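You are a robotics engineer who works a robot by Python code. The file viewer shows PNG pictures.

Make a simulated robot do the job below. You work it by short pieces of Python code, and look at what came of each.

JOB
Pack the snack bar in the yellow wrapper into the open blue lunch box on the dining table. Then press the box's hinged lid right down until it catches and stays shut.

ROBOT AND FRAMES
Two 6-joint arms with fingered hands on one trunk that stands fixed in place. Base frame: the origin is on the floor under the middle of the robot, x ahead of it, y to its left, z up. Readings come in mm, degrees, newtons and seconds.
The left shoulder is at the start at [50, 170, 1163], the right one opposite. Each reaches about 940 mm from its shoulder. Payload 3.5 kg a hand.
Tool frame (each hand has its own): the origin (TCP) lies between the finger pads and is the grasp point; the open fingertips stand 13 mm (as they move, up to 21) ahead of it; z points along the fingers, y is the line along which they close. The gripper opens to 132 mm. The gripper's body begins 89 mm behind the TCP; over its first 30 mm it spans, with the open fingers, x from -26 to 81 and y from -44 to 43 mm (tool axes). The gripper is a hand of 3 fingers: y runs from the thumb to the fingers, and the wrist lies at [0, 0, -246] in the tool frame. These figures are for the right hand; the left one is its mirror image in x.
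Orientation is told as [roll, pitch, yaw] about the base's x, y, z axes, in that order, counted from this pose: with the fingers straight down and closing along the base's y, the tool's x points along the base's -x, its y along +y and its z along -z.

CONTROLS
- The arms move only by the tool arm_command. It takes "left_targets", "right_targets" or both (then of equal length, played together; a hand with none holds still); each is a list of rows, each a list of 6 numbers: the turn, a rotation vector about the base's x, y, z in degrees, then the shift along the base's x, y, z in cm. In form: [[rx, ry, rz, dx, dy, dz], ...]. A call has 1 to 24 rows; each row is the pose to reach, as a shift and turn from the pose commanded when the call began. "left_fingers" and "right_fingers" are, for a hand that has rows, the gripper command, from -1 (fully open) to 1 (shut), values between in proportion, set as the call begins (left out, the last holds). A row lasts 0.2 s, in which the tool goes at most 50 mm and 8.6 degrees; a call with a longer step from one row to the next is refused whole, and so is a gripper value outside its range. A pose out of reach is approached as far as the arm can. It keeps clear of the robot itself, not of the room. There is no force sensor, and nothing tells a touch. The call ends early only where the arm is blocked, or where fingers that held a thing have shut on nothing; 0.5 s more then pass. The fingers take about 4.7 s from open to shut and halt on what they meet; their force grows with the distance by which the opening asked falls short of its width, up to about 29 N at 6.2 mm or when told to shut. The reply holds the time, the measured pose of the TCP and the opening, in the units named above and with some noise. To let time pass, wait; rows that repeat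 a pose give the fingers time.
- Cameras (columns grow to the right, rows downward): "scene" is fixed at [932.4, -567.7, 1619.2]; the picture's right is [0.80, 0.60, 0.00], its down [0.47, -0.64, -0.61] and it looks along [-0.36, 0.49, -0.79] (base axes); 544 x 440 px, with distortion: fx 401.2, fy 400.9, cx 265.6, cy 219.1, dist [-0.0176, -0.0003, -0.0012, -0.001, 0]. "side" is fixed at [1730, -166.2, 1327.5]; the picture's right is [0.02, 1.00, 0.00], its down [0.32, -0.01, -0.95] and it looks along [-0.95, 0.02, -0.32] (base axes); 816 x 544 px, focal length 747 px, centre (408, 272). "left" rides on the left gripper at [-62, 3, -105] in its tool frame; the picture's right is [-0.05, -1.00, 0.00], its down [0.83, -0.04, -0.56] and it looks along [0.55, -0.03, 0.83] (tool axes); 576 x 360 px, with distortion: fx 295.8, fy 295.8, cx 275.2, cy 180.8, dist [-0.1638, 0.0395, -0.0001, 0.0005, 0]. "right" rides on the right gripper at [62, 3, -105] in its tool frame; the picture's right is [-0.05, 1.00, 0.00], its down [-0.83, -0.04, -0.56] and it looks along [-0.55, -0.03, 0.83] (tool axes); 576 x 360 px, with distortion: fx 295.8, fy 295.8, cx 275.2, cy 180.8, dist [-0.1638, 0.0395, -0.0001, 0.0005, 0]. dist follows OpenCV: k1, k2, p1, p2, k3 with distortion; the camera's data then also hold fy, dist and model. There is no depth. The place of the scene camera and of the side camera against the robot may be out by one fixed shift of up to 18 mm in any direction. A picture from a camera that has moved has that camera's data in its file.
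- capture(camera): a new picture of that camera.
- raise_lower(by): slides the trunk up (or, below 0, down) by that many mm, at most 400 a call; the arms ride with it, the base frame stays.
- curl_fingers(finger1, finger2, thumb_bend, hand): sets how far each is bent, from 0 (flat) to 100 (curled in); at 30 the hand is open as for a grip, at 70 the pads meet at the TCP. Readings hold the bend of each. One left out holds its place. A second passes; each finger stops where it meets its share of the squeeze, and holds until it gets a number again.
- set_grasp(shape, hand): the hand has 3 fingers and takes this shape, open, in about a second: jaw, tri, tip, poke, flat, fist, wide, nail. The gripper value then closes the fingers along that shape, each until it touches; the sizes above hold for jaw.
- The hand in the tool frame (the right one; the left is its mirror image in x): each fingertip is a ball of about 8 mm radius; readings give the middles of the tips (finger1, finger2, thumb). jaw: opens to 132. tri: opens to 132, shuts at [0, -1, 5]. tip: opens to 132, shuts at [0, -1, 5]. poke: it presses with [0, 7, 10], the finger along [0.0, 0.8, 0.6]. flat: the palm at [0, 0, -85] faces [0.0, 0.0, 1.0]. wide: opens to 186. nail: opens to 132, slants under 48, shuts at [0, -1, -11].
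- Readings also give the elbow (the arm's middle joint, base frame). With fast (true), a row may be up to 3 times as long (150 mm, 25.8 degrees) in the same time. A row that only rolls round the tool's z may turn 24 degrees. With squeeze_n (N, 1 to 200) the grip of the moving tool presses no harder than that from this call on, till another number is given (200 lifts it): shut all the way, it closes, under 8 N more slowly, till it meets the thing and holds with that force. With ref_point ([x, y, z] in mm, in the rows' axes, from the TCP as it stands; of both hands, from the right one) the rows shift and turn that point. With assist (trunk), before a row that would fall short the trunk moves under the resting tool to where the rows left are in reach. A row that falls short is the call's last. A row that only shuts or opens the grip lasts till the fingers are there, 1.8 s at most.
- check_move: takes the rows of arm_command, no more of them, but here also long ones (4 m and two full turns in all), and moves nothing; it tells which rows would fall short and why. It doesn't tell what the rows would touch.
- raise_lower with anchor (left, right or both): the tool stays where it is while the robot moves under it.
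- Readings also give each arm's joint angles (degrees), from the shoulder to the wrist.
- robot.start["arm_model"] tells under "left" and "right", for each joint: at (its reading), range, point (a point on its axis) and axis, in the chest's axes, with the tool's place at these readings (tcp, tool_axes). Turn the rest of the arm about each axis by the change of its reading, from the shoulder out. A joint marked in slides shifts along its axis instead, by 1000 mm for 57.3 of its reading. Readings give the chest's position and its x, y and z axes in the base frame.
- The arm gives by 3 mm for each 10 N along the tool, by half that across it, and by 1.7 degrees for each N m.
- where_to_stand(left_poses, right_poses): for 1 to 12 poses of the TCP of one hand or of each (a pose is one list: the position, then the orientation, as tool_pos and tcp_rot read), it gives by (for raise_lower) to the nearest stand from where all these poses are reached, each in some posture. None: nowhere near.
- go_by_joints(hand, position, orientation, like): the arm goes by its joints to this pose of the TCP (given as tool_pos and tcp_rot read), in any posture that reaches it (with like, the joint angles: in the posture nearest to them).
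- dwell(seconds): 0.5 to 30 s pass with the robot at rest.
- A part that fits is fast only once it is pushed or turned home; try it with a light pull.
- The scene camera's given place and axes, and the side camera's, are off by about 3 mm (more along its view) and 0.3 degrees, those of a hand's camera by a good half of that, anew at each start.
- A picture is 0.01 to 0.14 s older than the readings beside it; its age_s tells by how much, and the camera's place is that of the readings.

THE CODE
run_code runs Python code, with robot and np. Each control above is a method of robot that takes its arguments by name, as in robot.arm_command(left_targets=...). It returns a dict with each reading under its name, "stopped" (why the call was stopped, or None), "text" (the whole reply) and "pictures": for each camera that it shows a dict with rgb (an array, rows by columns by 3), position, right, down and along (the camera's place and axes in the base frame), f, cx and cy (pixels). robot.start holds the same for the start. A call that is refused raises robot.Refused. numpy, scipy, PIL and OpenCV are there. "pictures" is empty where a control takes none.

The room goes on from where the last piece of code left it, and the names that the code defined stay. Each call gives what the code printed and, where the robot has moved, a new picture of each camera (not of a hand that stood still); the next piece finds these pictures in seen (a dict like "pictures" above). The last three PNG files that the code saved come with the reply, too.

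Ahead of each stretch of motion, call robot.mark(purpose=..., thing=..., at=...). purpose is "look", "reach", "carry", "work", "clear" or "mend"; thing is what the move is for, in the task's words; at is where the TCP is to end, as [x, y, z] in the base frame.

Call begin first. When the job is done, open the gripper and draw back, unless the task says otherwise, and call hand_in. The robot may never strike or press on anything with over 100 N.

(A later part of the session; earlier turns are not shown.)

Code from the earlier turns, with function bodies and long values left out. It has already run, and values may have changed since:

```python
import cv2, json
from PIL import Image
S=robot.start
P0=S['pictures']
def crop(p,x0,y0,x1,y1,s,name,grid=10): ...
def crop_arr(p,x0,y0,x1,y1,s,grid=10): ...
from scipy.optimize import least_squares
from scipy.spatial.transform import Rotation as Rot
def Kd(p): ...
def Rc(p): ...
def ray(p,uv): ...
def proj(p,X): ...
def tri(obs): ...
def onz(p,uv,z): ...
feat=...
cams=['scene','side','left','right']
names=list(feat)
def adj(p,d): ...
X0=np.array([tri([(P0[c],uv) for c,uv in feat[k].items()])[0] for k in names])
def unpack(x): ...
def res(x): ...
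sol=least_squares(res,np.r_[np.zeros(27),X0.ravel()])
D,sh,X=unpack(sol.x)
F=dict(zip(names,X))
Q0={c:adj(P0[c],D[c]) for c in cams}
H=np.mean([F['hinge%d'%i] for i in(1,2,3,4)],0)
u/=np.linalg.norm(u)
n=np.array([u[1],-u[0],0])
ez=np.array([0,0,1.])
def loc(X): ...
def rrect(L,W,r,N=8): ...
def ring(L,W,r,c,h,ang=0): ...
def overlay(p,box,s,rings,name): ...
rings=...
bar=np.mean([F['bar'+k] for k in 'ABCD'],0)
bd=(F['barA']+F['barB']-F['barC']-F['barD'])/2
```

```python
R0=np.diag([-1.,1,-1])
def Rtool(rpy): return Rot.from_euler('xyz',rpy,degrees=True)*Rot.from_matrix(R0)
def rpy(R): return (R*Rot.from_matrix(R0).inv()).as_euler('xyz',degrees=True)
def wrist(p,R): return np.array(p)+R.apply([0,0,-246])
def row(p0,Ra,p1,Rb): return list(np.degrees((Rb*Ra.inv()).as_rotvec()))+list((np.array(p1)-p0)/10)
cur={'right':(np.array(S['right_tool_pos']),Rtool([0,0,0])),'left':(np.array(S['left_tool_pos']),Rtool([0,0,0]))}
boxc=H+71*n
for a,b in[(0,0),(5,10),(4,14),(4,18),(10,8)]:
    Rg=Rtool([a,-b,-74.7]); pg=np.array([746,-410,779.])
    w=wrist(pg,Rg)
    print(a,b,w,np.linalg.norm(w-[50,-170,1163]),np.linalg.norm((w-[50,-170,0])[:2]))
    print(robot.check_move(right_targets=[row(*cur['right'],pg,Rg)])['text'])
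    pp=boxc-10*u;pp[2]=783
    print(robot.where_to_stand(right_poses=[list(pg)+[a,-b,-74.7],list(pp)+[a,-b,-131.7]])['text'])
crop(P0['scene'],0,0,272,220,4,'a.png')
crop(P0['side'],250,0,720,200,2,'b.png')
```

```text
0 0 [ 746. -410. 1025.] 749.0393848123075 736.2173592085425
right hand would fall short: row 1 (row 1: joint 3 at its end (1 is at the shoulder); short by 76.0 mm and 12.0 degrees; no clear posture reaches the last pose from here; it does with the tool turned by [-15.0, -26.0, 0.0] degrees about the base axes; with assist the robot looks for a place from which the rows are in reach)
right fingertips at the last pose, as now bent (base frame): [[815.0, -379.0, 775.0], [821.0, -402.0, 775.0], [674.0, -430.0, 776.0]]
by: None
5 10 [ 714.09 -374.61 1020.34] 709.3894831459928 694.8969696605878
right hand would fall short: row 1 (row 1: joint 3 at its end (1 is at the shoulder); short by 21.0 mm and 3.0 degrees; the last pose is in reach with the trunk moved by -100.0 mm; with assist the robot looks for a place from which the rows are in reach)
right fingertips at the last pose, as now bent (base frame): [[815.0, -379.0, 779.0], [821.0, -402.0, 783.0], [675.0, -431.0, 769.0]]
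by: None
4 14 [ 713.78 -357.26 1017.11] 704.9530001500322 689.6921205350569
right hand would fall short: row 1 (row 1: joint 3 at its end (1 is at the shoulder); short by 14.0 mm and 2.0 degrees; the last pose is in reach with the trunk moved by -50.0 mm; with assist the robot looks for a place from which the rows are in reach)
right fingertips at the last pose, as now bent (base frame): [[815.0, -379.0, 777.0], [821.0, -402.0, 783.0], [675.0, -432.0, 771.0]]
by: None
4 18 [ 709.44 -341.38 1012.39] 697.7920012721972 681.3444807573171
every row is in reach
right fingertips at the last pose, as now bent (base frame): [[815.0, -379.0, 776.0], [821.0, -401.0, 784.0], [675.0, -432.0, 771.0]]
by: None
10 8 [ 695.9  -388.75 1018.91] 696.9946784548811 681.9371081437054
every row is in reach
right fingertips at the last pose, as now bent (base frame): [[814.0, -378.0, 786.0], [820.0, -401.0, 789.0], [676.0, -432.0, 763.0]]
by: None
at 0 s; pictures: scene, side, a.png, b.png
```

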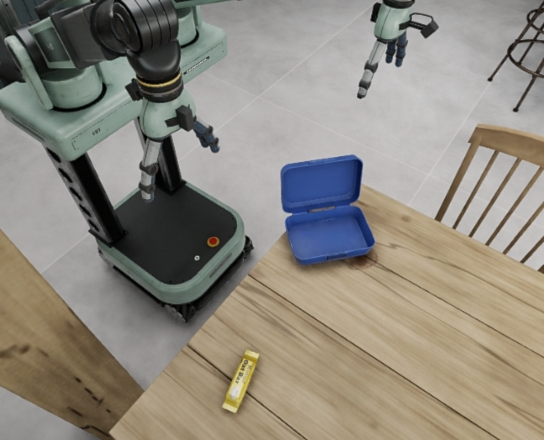

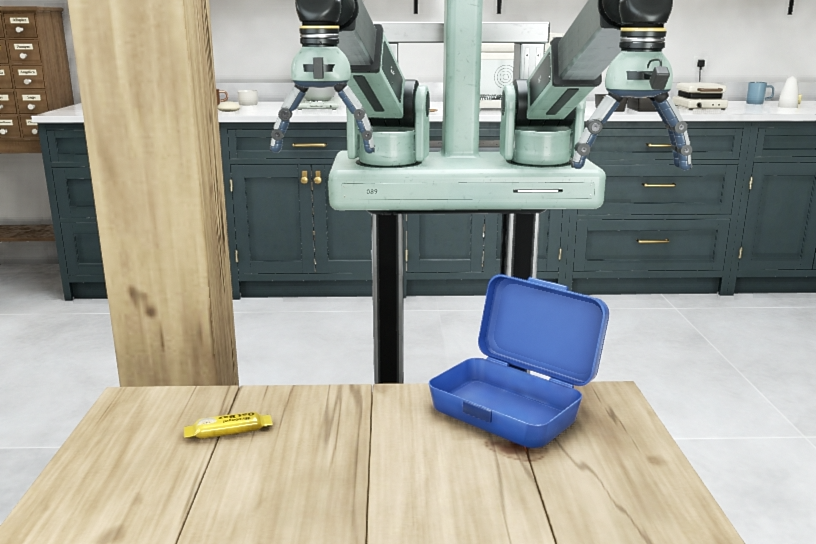

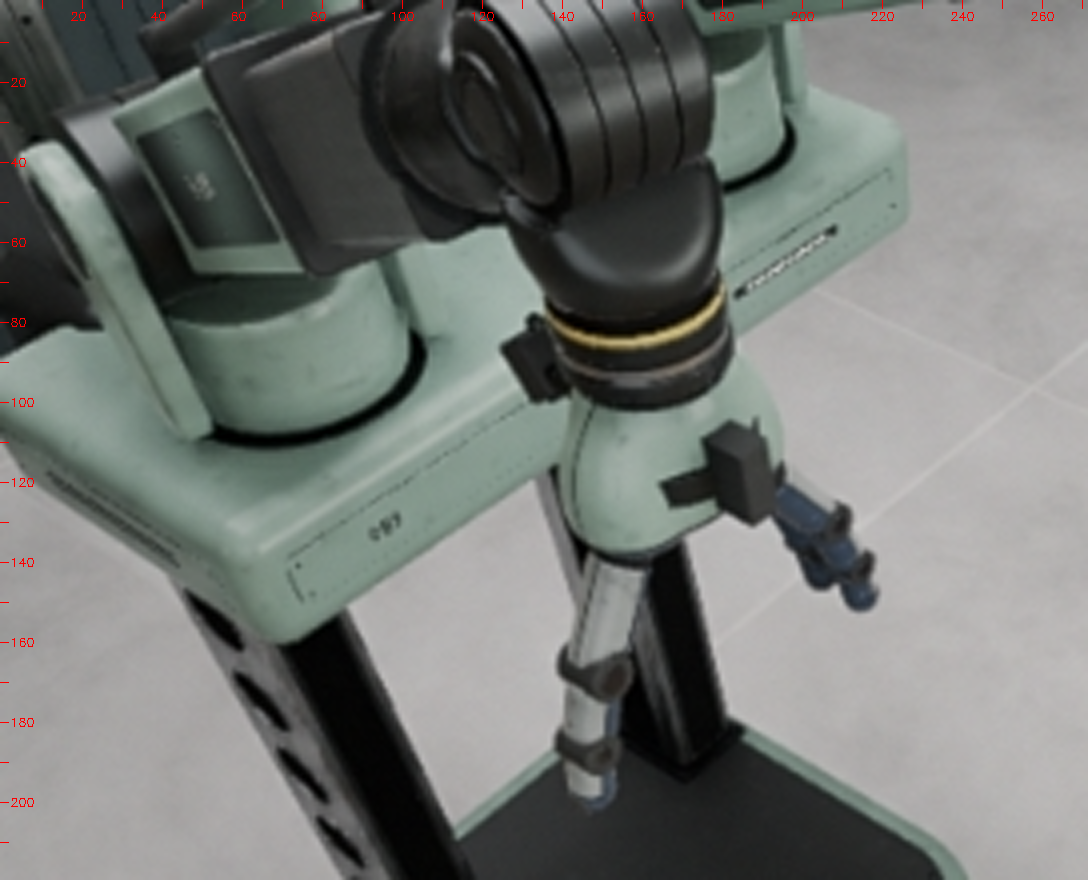

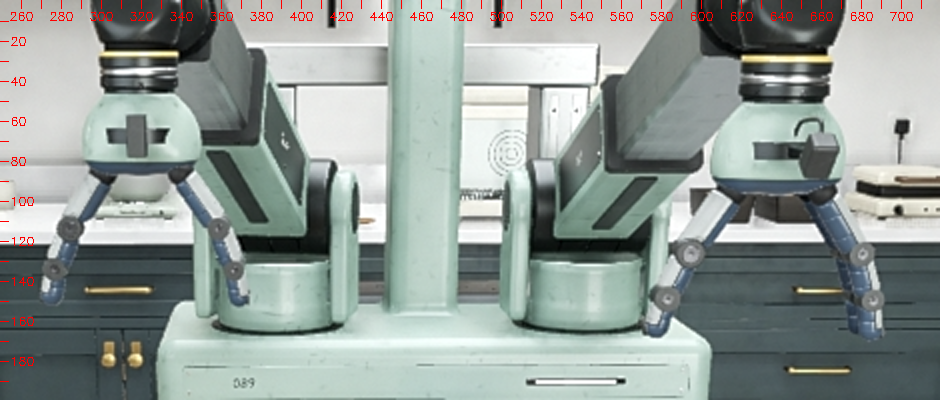

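```python
from scipy.spatial.transform import Slerp
def ease(t,k=0.7): return (1-k)*t+k*(3*t*t-2*t**3)
def bez(pts,t):
    pts=[np.array(p,float) for p in pts]
    while len(pts)>1: pts=[a+(b-a)*t for a,b in zip(pts[:-1],pts[1:])]
    return pts[0]
def curve(pts,Ra,Rb,N,r0=0,r1=1,k=0.7):
    T=np.linspace(0,1,300); C=np.array([bez(pts,t) for t in T]); s=np.r_[0,np.cumsum(np.linalg.norm(np.diff(C,axis=0),axis=1))]; s/=s[-1]
    sl=Slerp([0,1],Rot.concatenate([Ra,Rb])); out=[]
    for i in range(1,N+1):
        t=i/N; out.append((bez(pts,np.interp(ease(t,k),s,T)),sl(np.clip(ease(np.clip((t-r0)/(r1-r0),0,1),.4),0,1))))
    return out
def rows(hand,poses,start=None):
    p0,Ra=start or cur[hand]; return [[float(v) for v in row(p0,Ra,p,R)] for p,R in poses]
def steps(hand,poses,start=None):
    L=[start or cur[hand]]+poses
    return max(np.linalg.norm(b[0]-a[0]) for a,b in zip(L[:-1],L[1:])),max(np.degrees((b[1]*a[1].inv()).magnitude()) for a,b in zip(L[:-1],L[1:]))
def go(right=None,left=None,**kw):
    global last
    if right: kw['right_targets']=rows('right',right)
    if left: kw['left_targets']=rows('left',left)
    last=robot.arm_command(**kw)
    if right: cur['right']=right[-1]
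    if left: cur['left']=left[-1]
    print(last['text']); return last
Rg=Rtool([4.5,-17.5,-74.7]); zg=Rg.apply([0,0,1])
pg=np.array([746,-409,769.])-11*zg
pre=pg-60*zg
Rp=Rtool([4.5,-17.5,48.3]); pp=np.r_[boxc[:2],773]-11*Rp.apply([0,0,1])
print(pg,pre,pp,np.linalg.norm(wrist(pg,Rg)-[50,-170,1163]))
path=curve([cur['right'][0],pre-110*zg,pre],cur['right'][1],Rg,14,0,0.92)
print(steps('right',path))
c=robot.check_move(right_targets=rows('right',path+[(pg,Rg),(pg+[0,0,80],Rg),(pp+[0,0,90],Rp),(pp,Rp)]));print(c['text'])
if 'every row is in reach' in c['text']:
    robot.mark(purpose='reach',thing='snack bar in the yellow wrapper',at=[float(v) for v in pg])
    go(right=path,right_fingers=0.18)
```

```text
[ 744.3  -406.05  779.46] [ 735.01 -389.94  836.51] [703.5   -1.05 783.46] 694.2075229370383
(np.float64(37.68339070276866), np.float64(7.061203004847081))
every row is in reach
right fingertips at the last pose, as now bent (base frame): [[641.0, 39.0, 781.0], [656.0, 57.0, 789.0], [761.0, -48.0, 775.0]]
clock: 4.2
left_tool_pos: [674.1, 174.0, 1146.1]
left_tcp_rot: [-0.1, 0.0, 0.1]
left_width: 132.0
left_shape: jaw
left_bend: [30.0, 30.0, 30.0]
left_fingertips: [[-12.4, 73.9, 5.6], [12.5, 74.0, 4.9], [-0.4, -74.6, 3.9]]
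left_joint angles: [0.3, 110.2, 0.0, 14.0, 0.0, -110.2, 89.7]
left_elbow: [579.9, 170.0, 1359.8]
right_tool_pos: [736.6, -390.1, 836.4]
right_tcp_rot: [4.2, -17.5, -74.5]
right_width: 53.7
right_shape: jaw
right_bend: [54.0, 54.0, 54.0]
right_fingertips: [[12.2, 34.7, 4.2], [-12.2, 34.4, 5.1], [-0.6, -36.8, 4.0]]
right_joint angles: [13.3, 82.3, 0.0, 14.5, -13.9, -70.5, -26.1]
right_elbow: [599.4, -301.0, 1086.8]
right joints allow a turn about the tool's z of: [190.0, -140.0]
trunk travel left (down, up): [-648.0, 62.0]
chest position: [0.3, -0.2, 1162.0]
chest axes: [[1.0, 0.0, -0.0004], [0.0, 1.0, 0.0002], [0.0004, -0.0002, 1.0]]
at 4 s; pictures: scene, right, side
```

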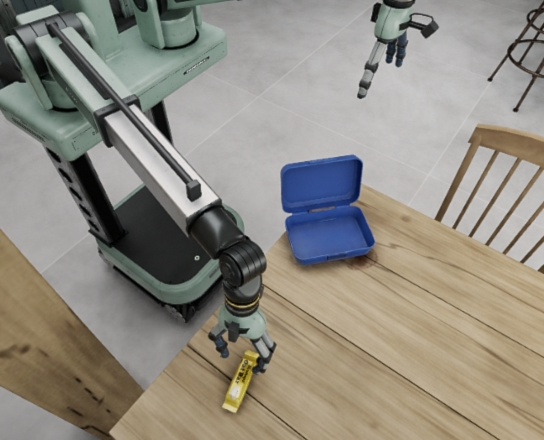

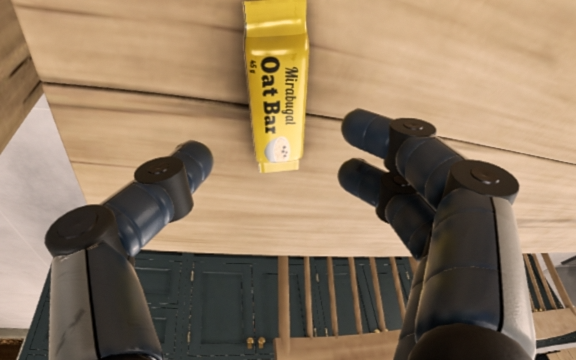

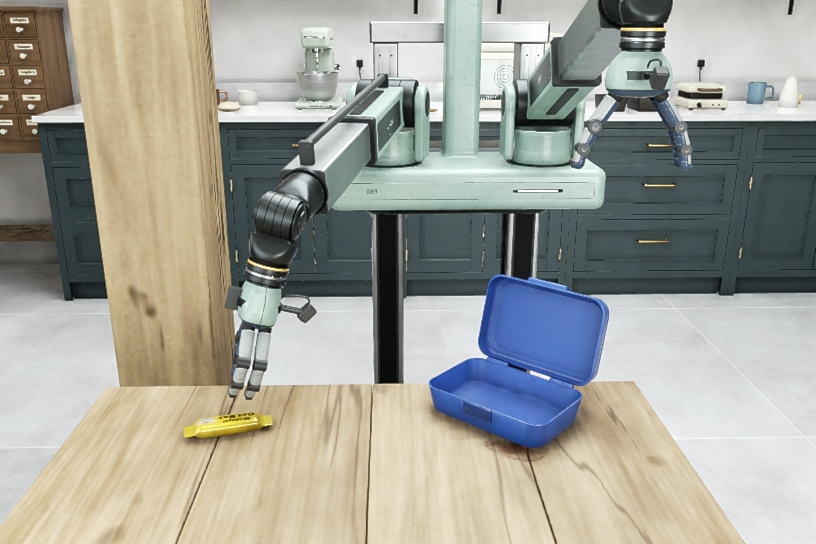

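```python
P1=dict(seen)
Q1={c:(adj(P1[c],D[c]) if c in('scene','side') else P1[c]) for c in P1}
def tips(r,hand):
    return np.array(r[hand+'_tool_pos'])+Rtool(r[hand+'_tcp_rot']).apply(np.array(r[hand+'_fingertips']))
B4=np.array([F['bar'+k] for k in 'ABCD'])
print(tips(last,'right'))
overlay(Q1['right'],(160,0,420,210),4,[B4,tips(last,'right'),np.array([[733.85,-378.82,778.75]])],'a.png')
overlay(Q1['side'],(170,340,300,450),8,[B4,tips(last,'right')],'b.png')
overlay(Q1['scene'],(195,315,295,420),9,[B4,tips(last,'right')],'c.png')
```

```text
[[ 767.27 -370.03  831.16]
 [ 773.34 -392.79  837.62]
 [ 702.21 -402.32  830.21]]
at 4 s; pictures: a.png, b.png, c.png
```

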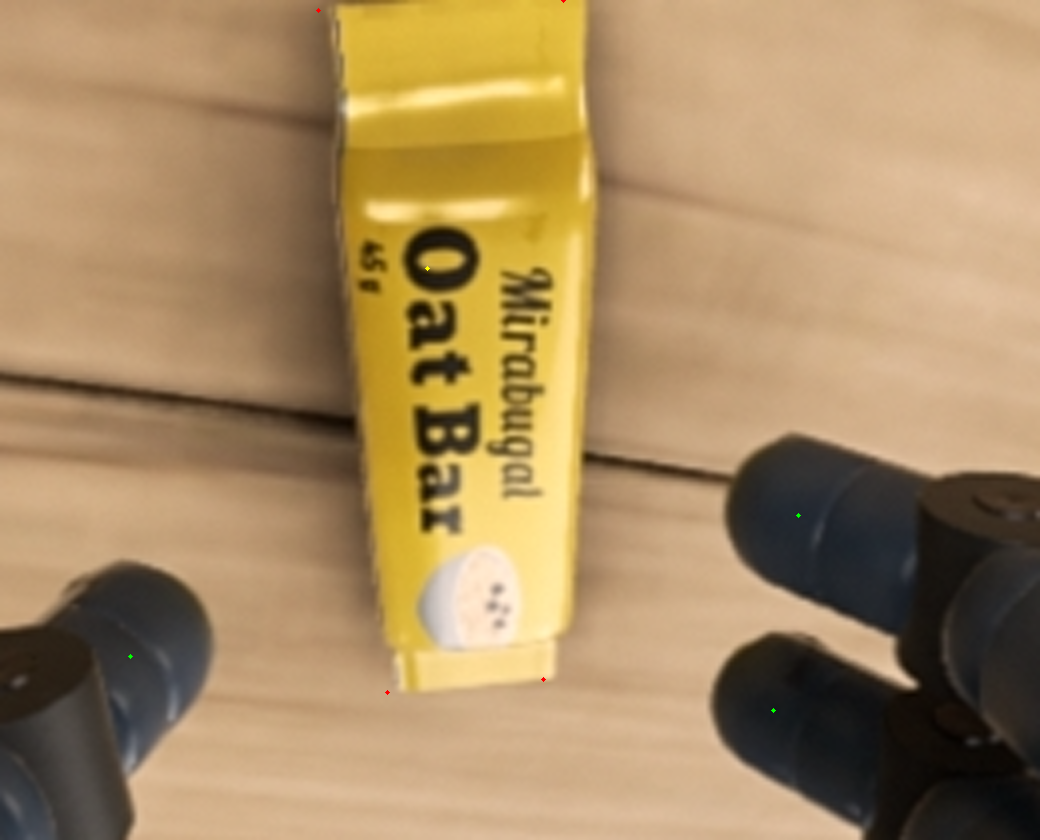

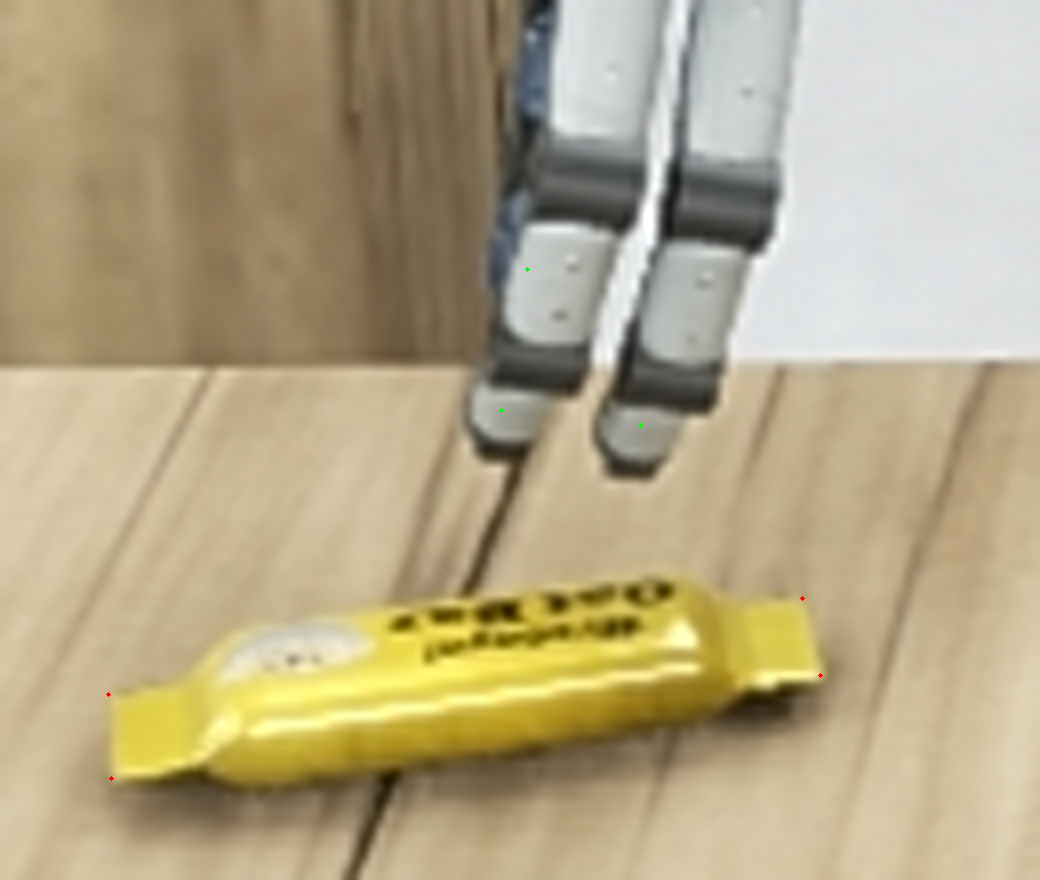

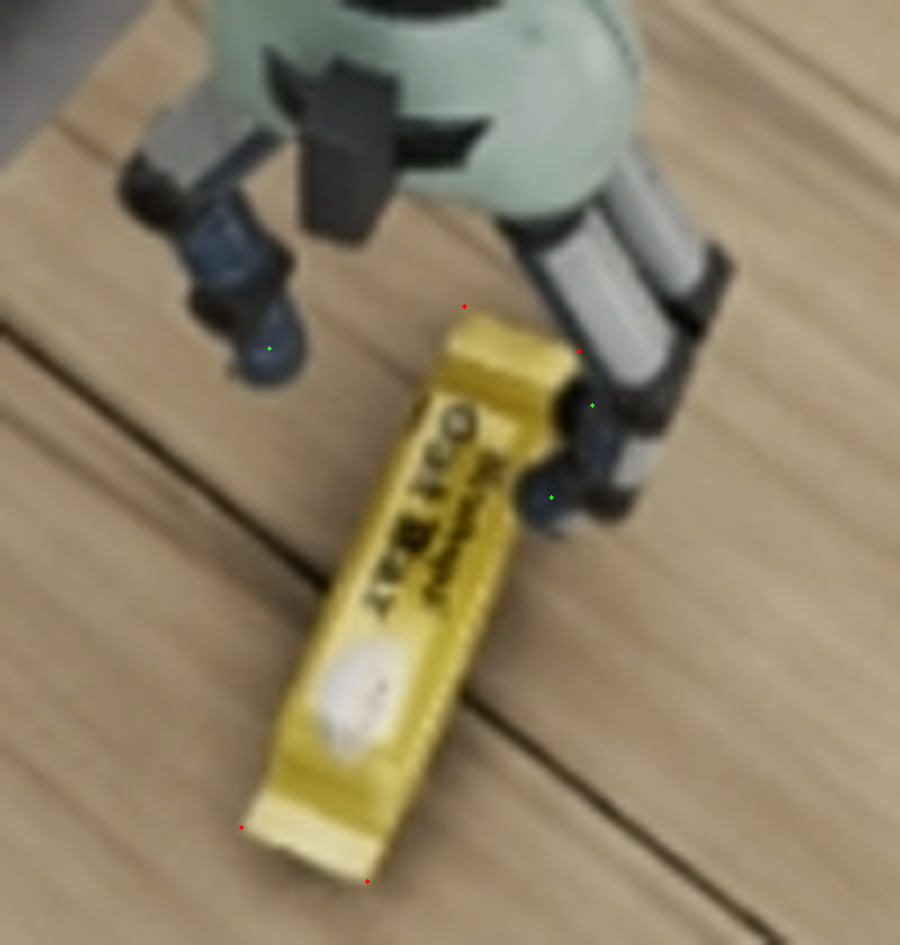

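```python
pg=np.array([746.5,-409,768.3])-4.5*zg
print(pg,np.linalg.norm(wrist(pg,Rg)-[50,-170,1163]))
path=curve([cur['right'][0],pg],Rg,Rg,5)
c=robot.check_move(right_targets=rows('right',path));print(c['text'])
if 'every row is in reach' in c['text']:
    robot.mark(purpose='reach',thing='snack bar in the yellow wrapper',at=[float(v) for v in pg])
    r=go(right=path)
    if not r['stopped']:
        go(right=[cur['right']],right_fingers=1,squeeze_n=10)
    print(tips(last,'right'))
```

```text
[ 745.8  -407.79  772.58] 697.5714203900696
every row is in reach
right fingertips at the last pose, as now bent (base frame): [[777.0, -388.0, 768.0], [783.0, -410.0, 775.0], [712.0, -419.0, 767.0]]
clock: 5.7
left_tool_pos: [673.4, 174.7, 1146.4]
left_tcp_rot: [-0.1, 0.0, 0.1]
left_width: 132.0
left_shape: jaw
left_bend: [30.0, 30.0, 30.0]
left_fingertips: [[-12.4, 73.9, 5.6], [12.5, 74.0, 4.9], [-0.4, -74.6, 3.9]]
left_joint angles: [0.3, 110.2, 0.0, 14.0, 0.0, -110.2, 89.7]
left_elbow: [579.9, 170.0, 1359.8]
right_tool_pos: [745.1, -407.0, 777.5]
right_tcp_rot: [4.4, -17.7, -74.7]
right_width: 53.9
right_shape: jaw
right_bend: [54.0, 54.0, 53.0]
right_fingertips: [[12.2, 34.7, 4.2], [-12.2, 34.4, 5.1], [0.3, -35.1, 4.0]]
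right_joint angles: [14.6, 77.4, 0.0, 15.8, -14.3, -65.3, -25.9]
right_elbow: [609.8, -314.8, 1032.5]
right joints allow a turn about the tool's z of: [190.0, -140.0]
trunk travel left (down, up): [-648.0, 62.0]
chest position: [-0.4, 0.4, 1162.2]
chest axes: [[1.0, 0.0001, 0.0002], [-0.0001, 1.0, -0.0003], [-0.0002, 0.0003, 1.0]]
clock: 8.6
left_tool_pos: [673.5, 174.3, 1146.5]
left_tcp_rot: [-0.1, 0.0, 0.1]
left_width: 132.0
left_shape: jaw
left_bend: [30.0, 30.0, 30.0]
left_fingertips: [[-12.4, 73.9, 5.6], [12.5, 74.0, 4.9], [-0.4, -74.6, 3.9]]
left_joint angles: [0.3, 110.2, 0.0, 14.0, 0.0, -110.2, 89.7]
left_elbow: [579.9, 170.0, 1359.8]
right_tool_pos: [744.8, -407.5, 777.8]
right_tcp_rot: [4.7, -17.7, -74.9]
right_width: 29.2
right_shape: jaw
right_bend: [67.0, 68.0, 54.0]
right_fingertips: [[11.2, 13.4, 4.6], [-11.8, 11.0, 5.0], [0.5, -33.4, 4.3]]
right_joint angles: [14.6, 77.5, 0.0, 15.7, -14.1, -64.9, -26.0]
right_elbow: [614.9, -317.9, 1036.0]
right joints allow a turn about the tool's z of: [190.0, -140.0]
trunk travel left (down, up): [-648.0, 62.0]
chest position: [-0.4, 0.2, 1162.0]
chest axes: [[1.0, 0.0, 0.0002], [0.0, 1.0, -0.0002], [-0.0002, 0.0002, 1.0]]
[[ 755.55 -394.64  771.07]
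 [ 759.03 -416.59  777.5 ]
 [ 713.43 -417.68  770.96]]
at 9 s; pictures: scene, right, side
```

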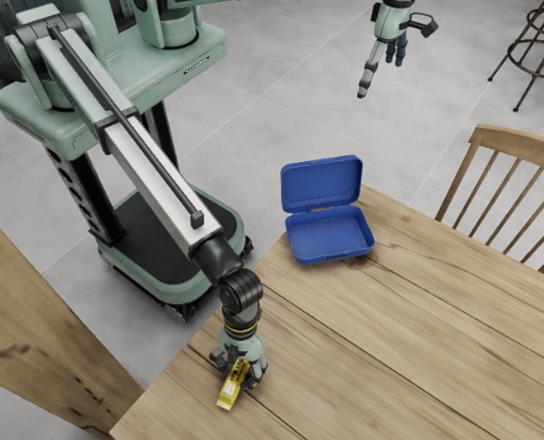

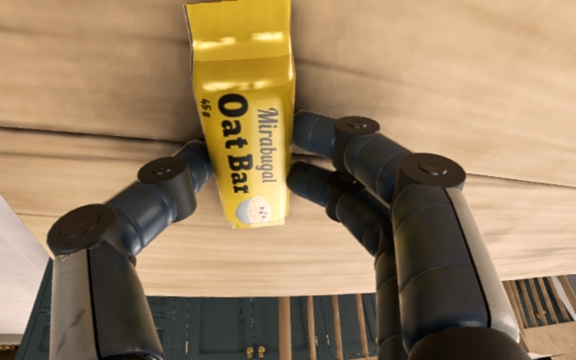

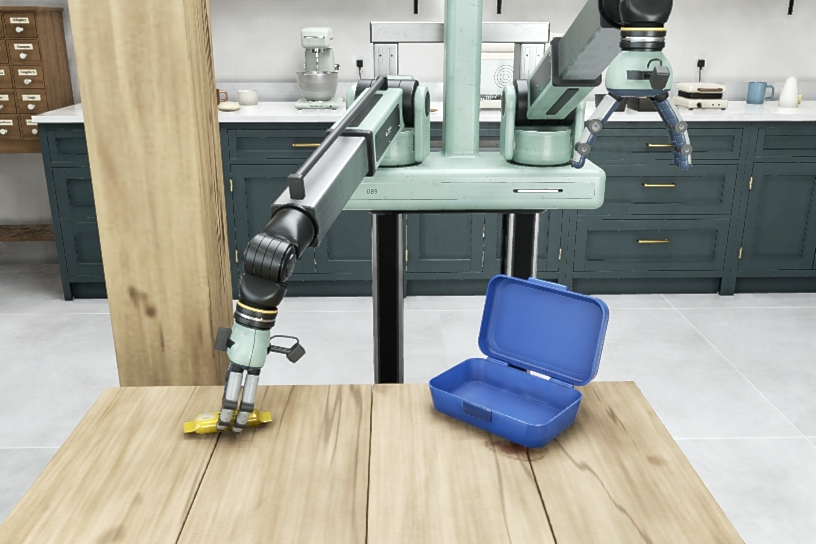

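```python
P2=dict(seen)
def QQ(P): return {c:(adj(P[c],D[c]) if c in('scene','side') else P[c]) for c in P}
Q2=QQ(P2)
rg=last
crop(P2['right'],140,0,400,240,4,'a.png')
overlay(Q2['side'],(170,360,300,460),8,[B4,tips(last,'right')],'b.png')
overlay(Q2['scene'],(195,325,295,425),9,[B4,tips(last,'right')],'c.png')
print('O',tri([(Q0['side'],(250,413.6)),(Q0['scene'],(245,362)),(Q0['right'],(225,159.7)),(Q1['right'],(269.8,64.5))]))
print('O hand only',tri([(P0['right'],(225,159.7)),(Q1['right'],(269.8,64.5))]))
print('A hand only',tri([(P0['right'],(237.8,147)),(Q1['right'],(243,1))]))
print('C hand only',tri([(P0['right'],(185.3,178.3)),(Q1['right'],(298.5,169))]))
```

```text
O (array([ 734.36, -378.48,  778.59]), [array([0.1 , 0.53]), array([ 0.58, -0.38]), array([-0.28,  0.15]), array([-2.34,  1.63])])
O hand only (array([ 735.82, -378.79,  775.38]), [array([-0.07,  0.11]), array([-0.2 , -0.39])])
A hand only (array([ 717.24, -353.63,  762.22]), [array([0.05, 0.  ]), array([-0.  ,  0.16])])
C hand only (array([ 780.4 , -468.08,  764.88]), [array([-0.06,  0.51]), array([-0.97, -0.77])])
at 9 s; pictures: a.png, b.png, c.png
```

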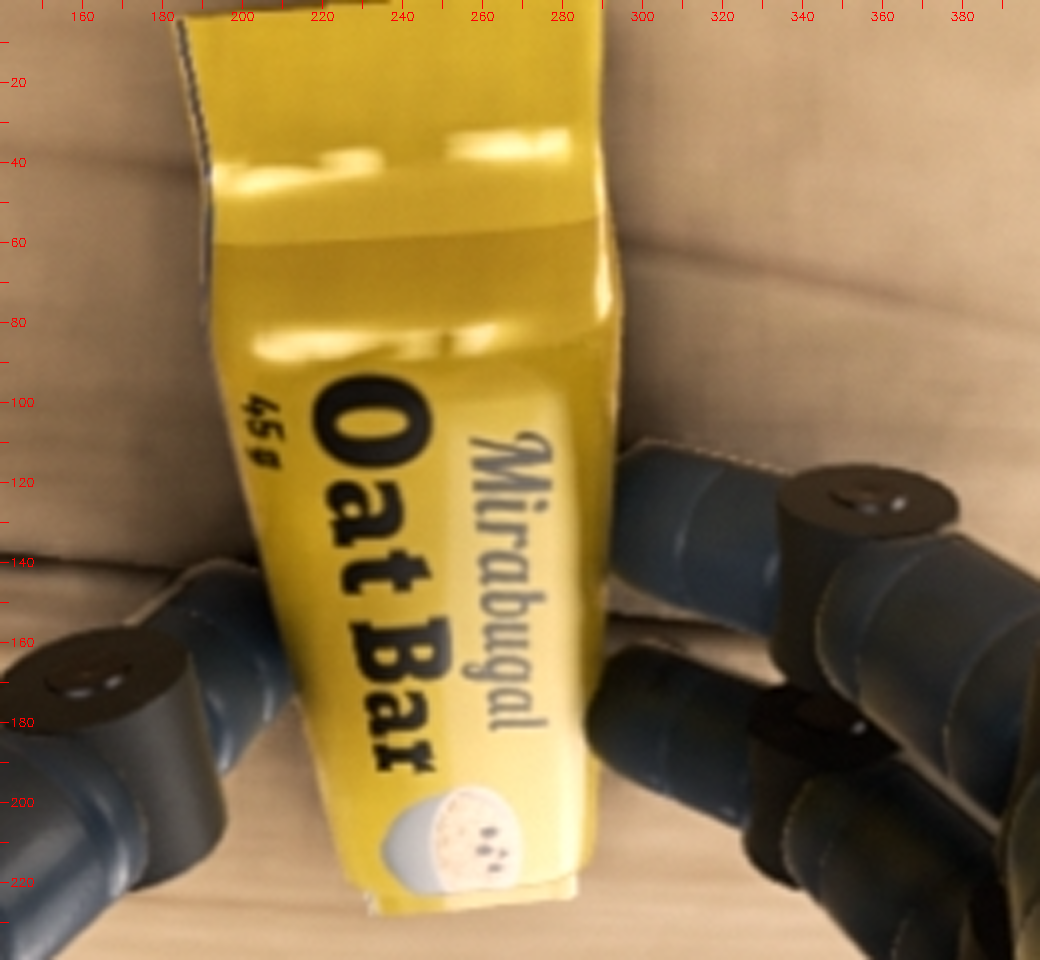

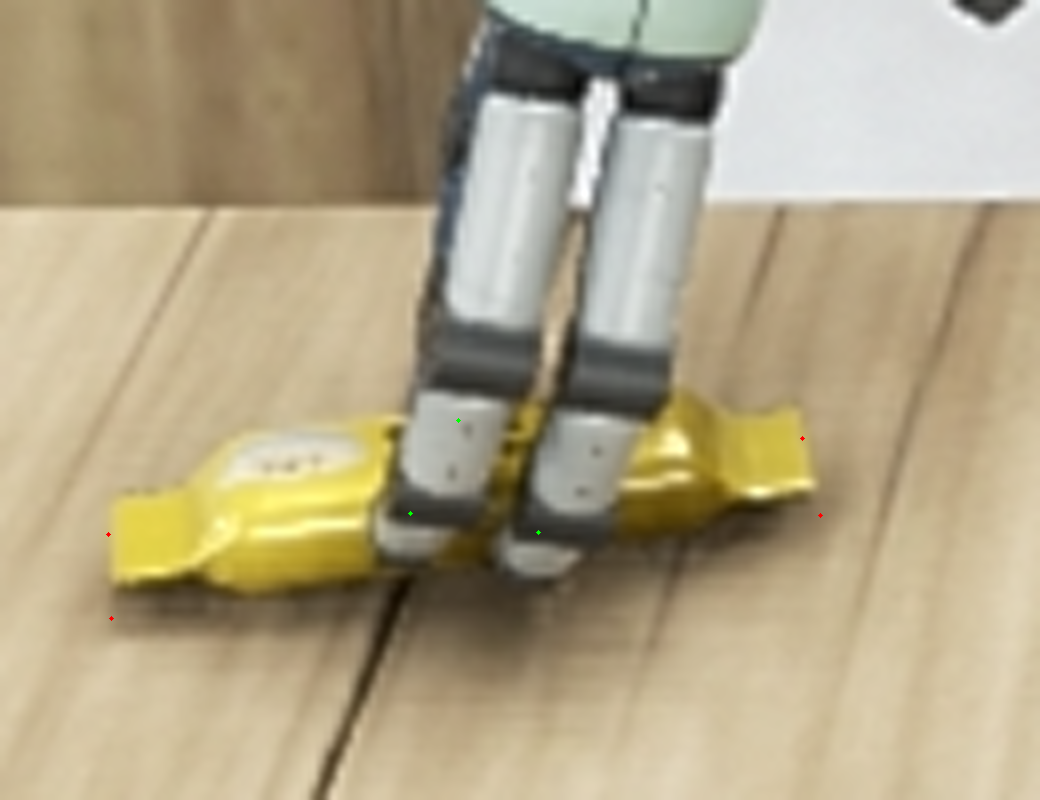

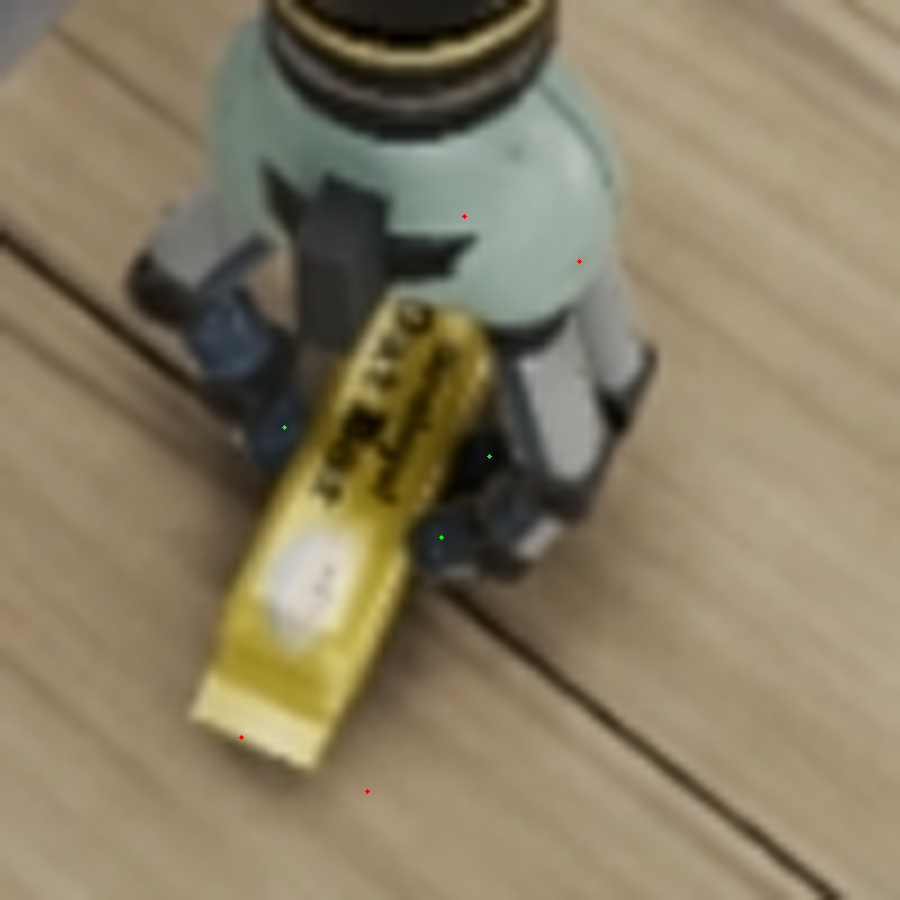

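```python
Rp=Rtool([4.5,-17.5,48.3])
pp=np.r_[boxc[:2],783.]
above=pp+[0,0,62]+6*n
p0=cur['right'][0]
path=curve([p0,p0+[-5,5,165],above+[10,-70,55],above],Rg,Rp,24,0.12,0.92,k=0.85)
print(steps('right',path))
for p,R in path[::2]: print(p,rpy(R))
c=robot.check_move(right_targets=rows('right',path));print(c['text'])
if 'every row is in reach' in c['text'] and steps('right',path)[1]<8.6:
    robot.mark(purpose='carry',thing='snack bar in the yellow wrapper',at=[float(v) for v in pp])
    go(right=path)
```

```text
(np.float64(28.08876692466662), np.float64(7.684007703993074))
[ 745.65 -407.54  777.57] [  4.5 -17.5 -74.7]
[ 744.82 -403.99  798.43] [  4.5  -17.5  -74.23]
[ 742.96 -389.47  828.69] [  4.5  -17.5  -64.88]
[ 739.92 -357.63  857.92] [  4.5  -17.5  -53.04]
[ 736.05 -311.64  878.24] [  4.5  -17.5  -39.37]
[ 731.8  -258.15  888.95] [  4.5  -17.5  -24.53]
[ 727.43 -202.24  891.8 ] [  4.5 -17.5  -9.2]
[ 723.12 -147.74  888.58] [  4.5  -17.5    5.95]
[719.03 -97.93 880.86] [  4.5  -17.5   20.26]
[715.33 -55.86 870.14] [  4.5  -17.5   33.07]
[712.23 -24.42 858.2 ] [  4.5 -17.5  43.7]
[710.08  -6.02 847.94] [  4.5 -17.5  48.3]
every row is in reach
right fingertips at the last pose, as now bent (base frame): [[693.0, -1.0, 838.0], [710.0, 15.0, 845.0], [736.0, -23.0, 839.0]]
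clock: 13.8
left_tool_pos: [674.1, 174.4, 1146.1]
left_tcp_rot: [-0.1, 0.0, 0.1]
left_width: 132.0
left_shape: jaw
left_bend: [30.0, 30.0, 30.0]
left_fingertips: [[-12.4, 73.9, 5.6], [12.5, 74.0, 4.9], [-0.4, -74.6, 3.9]]
left_joint angles: [0.3, 110.2, 0.0, 14.0, 0.0, -110.2, 89.7]
left_elbow: [579.9, 170.0, 1359.8]
right_tool_pos: [709.8, -2.9, 847.1]
right_tcp_rot: [4.8, -17.4, 48.0]
right_width: 29.0
right_shape: jaw
right_bend: [67.0, 68.0, 55.0]
right_fingertips: [[12.3, 12.4, 5.9], [-11.8, 11.0, 5.0], [0.5, -33.4, 4.3]]
right_joint angles: [-9.1, 82.7, 0.0, 12.5, 15.2, -72.6, -132.9]
right_elbow: [576.6, -89.1, 1096.6]
right joints allow a turn about the tool's z of: [300.0, -40.0]
trunk travel left (down, up): [-648.0, 62.0]
chest position: [0.3, 0.2, 1162.0]
chest axes: [[1.0, 0.0, -0.0004], [0.0, 1.0, -0.0001], [0.0004, 0.0001, 1.0]]
at 14 s; pictures: scene, right, side
```

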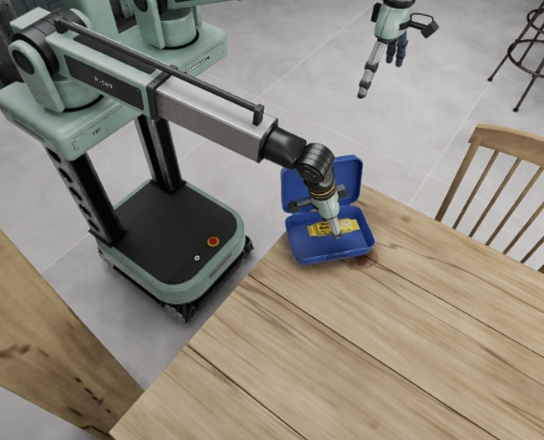

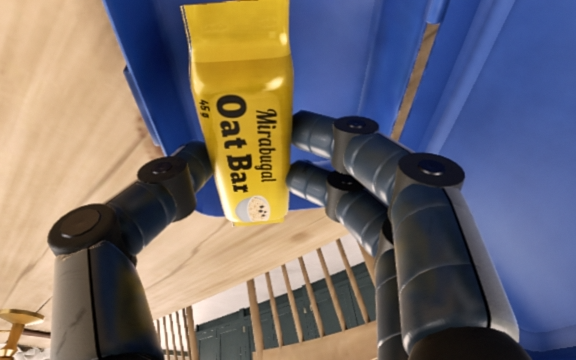

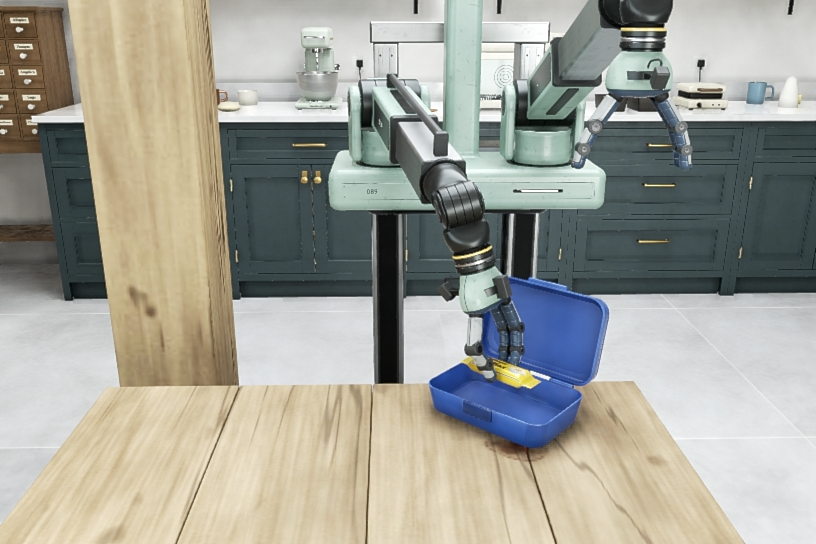

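```python
pp=np.r_[boxc[:2],782.]
path=curve([cur['right'][0],pp+[0,0,35],pp],Rp,Rp,6,k=0.9)
robot.mark(purpose='carry',thing='snack bar in the yellow wrapper',at=[float(v) for v in pp])
r=go(right=path)
if not r['stopped'] and abs(r['right_tool_pos'][2]-782)<5:
    robot.mark(purpose='clear',thing='snack bar in the yellow wrapper',at=[float(v) for v in pp])
    go(right=[cur['right']],right_fingers=0.12)
```

```text
clock: 15.6
left_tool_pos: [674.1, 174.4, 1146.1]
left_tcp_rot: [-0.1, 0.0, 0.1]
left_width: 132.0
left_shape: jaw
left_bend: [30.0, 30.0, 30.0]
left_fingertips: [[-12.4, 73.9, 5.6], [12.5, 74.0, 4.9], [-0.4, -74.6, 3.9]]
left_joint angles: [0.3, 110.2, 0.0, 14.0, 0.0, -110.2, 89.7]
left_elbow: [579.9, 170.0, 1359.8]
right_tool_pos: [704.5, 2.9, 782.8]
right_tcp_rot: [4.8, -17.5, 48.0]
right_width: 28.7
right_shape: jaw
right_bend: [67.0, 68.0, 55.0]
right_fingertips: [[12.1, 13.2, 5.8], [-11.8, 11.0, 5.0], [0.5, -33.4, 4.3]]
right_joint angles: [-9.5, 77.1, 0.0, 12.9, 15.7, -67.0, -134.1]
right_elbow: [571.2, -84.6, 1039.1]
right joints allow a turn about the tool's z of: [300.0, -30.0]
trunk travel left (down, up): [-648.0, 62.0]
chest position: [0.3, 0.1, 1162.0]
chest axes: [[1.0, 0.0, -0.0004], [0.0, 1.0, -0.0001], [0.0004, 0.0001, 1.0]]
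clock: 16.9
left_tool_pos: [674.1, 174.4, 1146.1]
left_tcp_rot: [-0.1, 0.0, 0.1]
left_width: 132.0
left_shape: jaw
left_bend: [30.0, 30.0, 30.0]
left_fingertips: [[-12.4, 73.9, 5.6], [12.5, 74.0, 4.9], [-0.4, -74.6, 3.9]]
left_joint angles: [0.3, 110.2, 0.0, 14.0, 0.0, -110.2, 89.7]
left_elbow: [579.9, 170.0, 1359.8]
right_tool_pos: [704.8, 3.2, 782.9]
right_tcp_rot: [4.8, -17.5, 48.0]
right_width: 58.3
right_shape: jaw
right_bend: [52.0, 53.0, 52.0]
right_fingertips: [[11.4, 37.2, 4.5], [-11.8, 36.8, 5.4], [0.6, -39.1, 3.7]]
right_joint angles: [-9.5, 77.1, 0.0, 12.9, 15.7, -67.0, -134.0]
right_elbow: [575.0, -81.4, 1039.4]
right joints allow a turn about the tool's z of: [300.0, -30.0]
trunk travel left (down, up): [-648.0, 62.0]
chest position: [0.3, 0.2, 1162.0]
chest axes: [[1.0, 0.0, -0.0004], [0.0, 1.0, -0.0001], [0.0004, 0.0001, 1.0]]
at 17 s; pictures: scene, right, side
```

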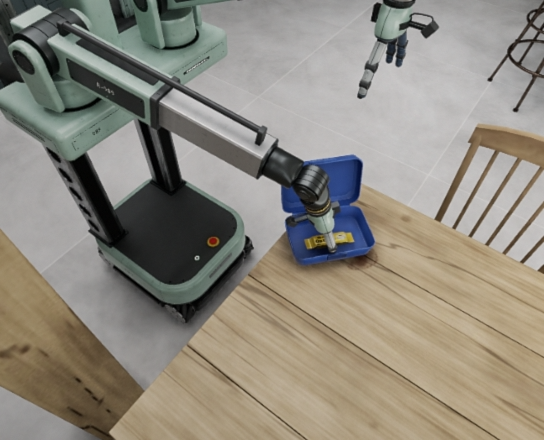

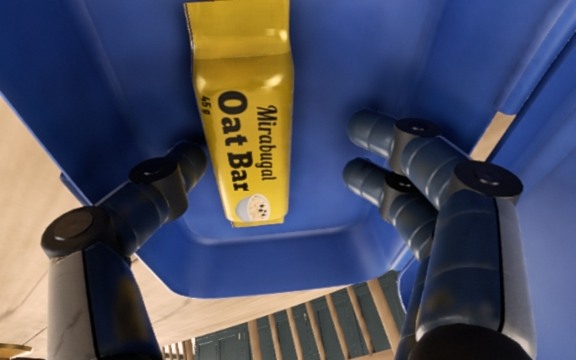

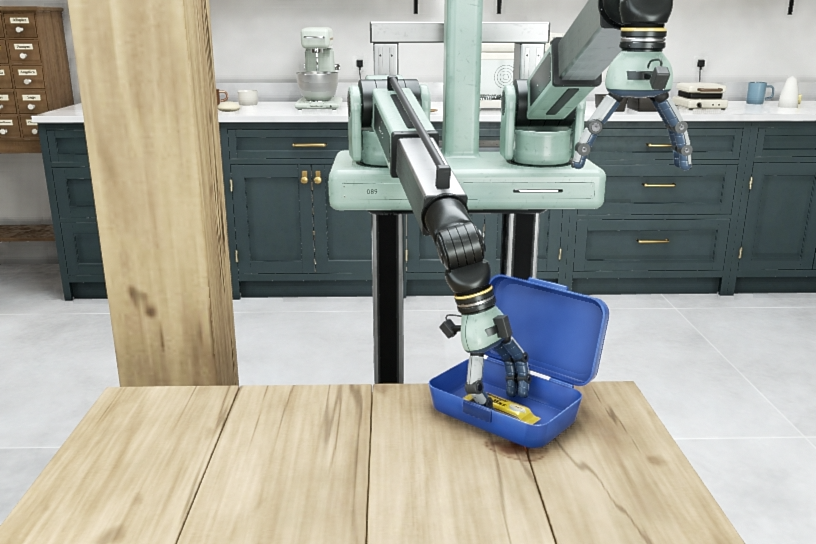

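```python
Rl=Rtool([0,-8,-41.7]); zl=Rl.apply([0,0,1]); print(zl,zl@n)
def W(uu,nn,z): return np.r_[(H+uu*u+nn*n)[:2],z]
behind=W(0,-98,912)
pl0=cur['left'][0]
lp=curve([pl0,W(10,-112,1040),behind],cur['left'][1],Rl,20,0,0.9,k=0.9)
pr0=cur['right'][0]; rest=np.array([625,-235,950.])
rp=curve([pr0,pr0+[0,0,150],rest],Rp,Rp,20,k=0.8)
print(steps('left',lp),steps('right',rp))
print(min(np.linalg.norm(wrist(*a)-wrist(*b)) for a,b in zip(lp,rp)),min(np.linalg.norm(a[0]-wrist(*b)) for a,b in zip(lp,rp)))
for (a,_),(b,_) in zip(lp,rp): print(loc(a),loc(b))
c=robot.check_move(left_targets=rows('left',lp+[(W(0,30,925),Rl),(W(0,120,845),Rl),(W(0,120,825),Rl)]),right_targets=rows('right',rp+[rp[-1]]*3));print(c['text'])
```

```text
[ 0.1  -0.09 -0.99] 0.13917308058837188
(np.float64(19.25525779561372), np.float64(2.8226377373619753)) (np.float64(23.38720650129553), np.float64(0.0))
331.8256707819752 242.56440179408148
[105.6  -68.01 341.67] [ -0.07  71.03 -14.97]
[101.57 -69.85 337.18] [-0.54 71.23 -6.07]
[ 95.78 -72.46 330.55] [-1.91 71.81  5.97]
[ 88.55 -75.67 321.92] [-4.86 73.07 20.56]
[ 80.22 -79.27 311.44] [-10.16  75.32  36.93]
[ 71.15 -83.08 299.26] [-18.43  78.85  54.06]
[ 61.67 -86.9  285.55] [-30.    83.77  70.84]
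[ 52.15 -90.53 270.49] [-44.64  90.01  86.26]
[ 42.92 -93.8  254.33] [-61.77  97.3   99.73]
[ 34.28 -96.57 237.35] [-80.6  105.32 111.04]
[ 26.48 -98.74 219.88] [-100.37  113.74  120.28]
[  19.69 -100.24  202.31] [-120.4   122.27  127.66]
[  14.03 -101.08  185.06] [-140.1   130.66  133.45]
[   9.51 -101.33  168.57] [-158.97  138.7   137.89]
[   6.07 -101.08  153.3 ] [-176.53  146.17  141.23]
[   3.59 -100.49  139.68] [-192.34  152.91  143.67]
[  1.9  -99.72 128.12] [-206.    158.72  145.41]
[  0.84 -98.94 119.03] [-217.11  163.45  146.59]
[  0.25 -98.32 112.78] [-225.28  166.93  147.34]
[ -0.   -98.   109.73] [-230.14  169.    147.73]
every row is in reach
left fingertips at the last pose, as now bent (base frame): [[800.0, 16.0, 822.0], [783.0, 32.0, 819.0], [692.0, -87.0, 821.0]]
right fingertips at the last pose, as now bent (base frame): [[590.0, -218.0, 945.0], [606.0, -201.0, 952.0], [656.0, -259.0, 944.0]]
at 17 s; pictures: scene, side
```

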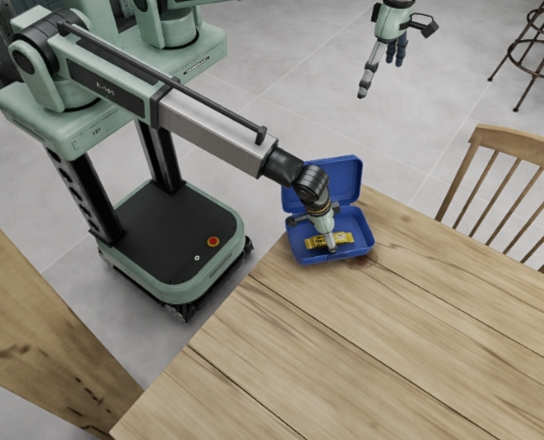

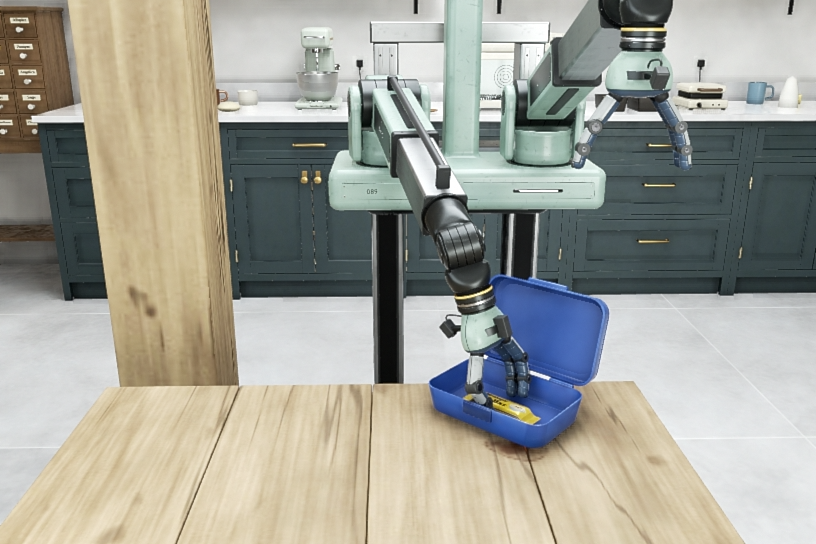

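```python
rp=curve([pr0,pr0+[0,0,150],rest],Rp,Rp,11,k=0.85)
print(steps('right',rp))
robot.mark(purpose='clear',thing='snack bar in the yellow wrapper',at=[float(v) for v in rest])
r=go(right=rp)
if not r['stopped']:
    robot.mark(purpose='reach',thing="lunch box's hinged lid",at=[float(v) for v in behind])
    go(left=lp,left_fingers=1)
```

```text
(np.float64(43.25318497437987), np.float64(0.0))
clock: 19.8
left_tool_pos: [674.0, 174.0, 1146.2]
left_tcp_rot: [-0.1, 0.0, 0.1]
left_width: 132.0
left_shape: jaw
left_bend: [30.0, 30.0, 30.0]
left_fingertips: [[-12.4, 73.9, 5.6], [12.5, 74.0, 4.9], [-0.4, -74.6, 3.9]]
left_joint angles: [0.3, 110.2, 0.0, 14.0, 0.0, -110.2, 89.7]
left_elbow: [579.9, 170.0, 1359.8]
right_tool_pos: [624.1, -235.0, 951.5]
right_tcp_rot: [4.6, -17.4, 48.3]
right_width: 58.0
right_shape: jaw
right_bend: [52.0, 53.0, 52.0]
right_fingertips: [[11.4, 37.2, 4.5], [-11.8, 36.8, 5.4], [0.8, -38.0, 4.5]]
right_joint angles: [13.8, 92.5, 0.0, 7.8, 17.6, -88.5, -152.8]
right_elbow: [495.0, -280.5, 1182.4]
right joints allow a turn about the tool's z of: [320.0, -20.0]
trunk travel left (down, up): [-648.0, 62.0]
chest position: [0.2, -0.1, 1162.0]
chest axes: [[1.0, 0.0, -0.0003], [0.0, 1.0, 0.0001], [0.0003, -0.0001, 1.0]]
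clock: 25.1
left_tool_pos: [579.3, 114.8, 912.1]
left_tcp_rot: [-0.1, -8.1, -41.3]
left_width: 34.4
left_shape: jaw
left_bend: [71.0, 71.0, 47.0]
left_fingertips: [[-11.6, 4.1, 4.9], [12.5, 4.1, 5.3], [-0.8, -48.3, 3.9]]
left_joint angles: [-3.7, 89.3, 0.0, 4.9, 5.1, -83.0, 52.0]
left_elbow: [454.0, 146.2, 1157.3]
right_tool_pos: [624.1, -235.0, 951.4]
right_tcp_rot: [4.6, -17.4, 48.3]
right_width: 58.0
right_shape: jaw
right_bend: [52.0, 53.0, 52.0]
right_fingertips: [[11.4, 37.2, 4.5], [-11.8, 36.8, 5.4], [0.8, -38.0, 4.5]]
right_joint angles: [13.8, 92.5, 0.0, 7.8, 17.6, -88.4, -152.8]
right_elbow: [492.1, -278.1, 1180.5]
left joints allow a turn about the tool's z of: [220.0, -120.0]
trunk travel left (down, up): [-648.0, 62.0]
chest position: [0.0, -0.2, 1162.0]
chest axes: [[1.0, 0.0, -0.0002], [0.0, 1.0, 0.0002], [0.0002, -0.0002, 1.0]]
at 25 s; pictures: scene, right, left, side
```

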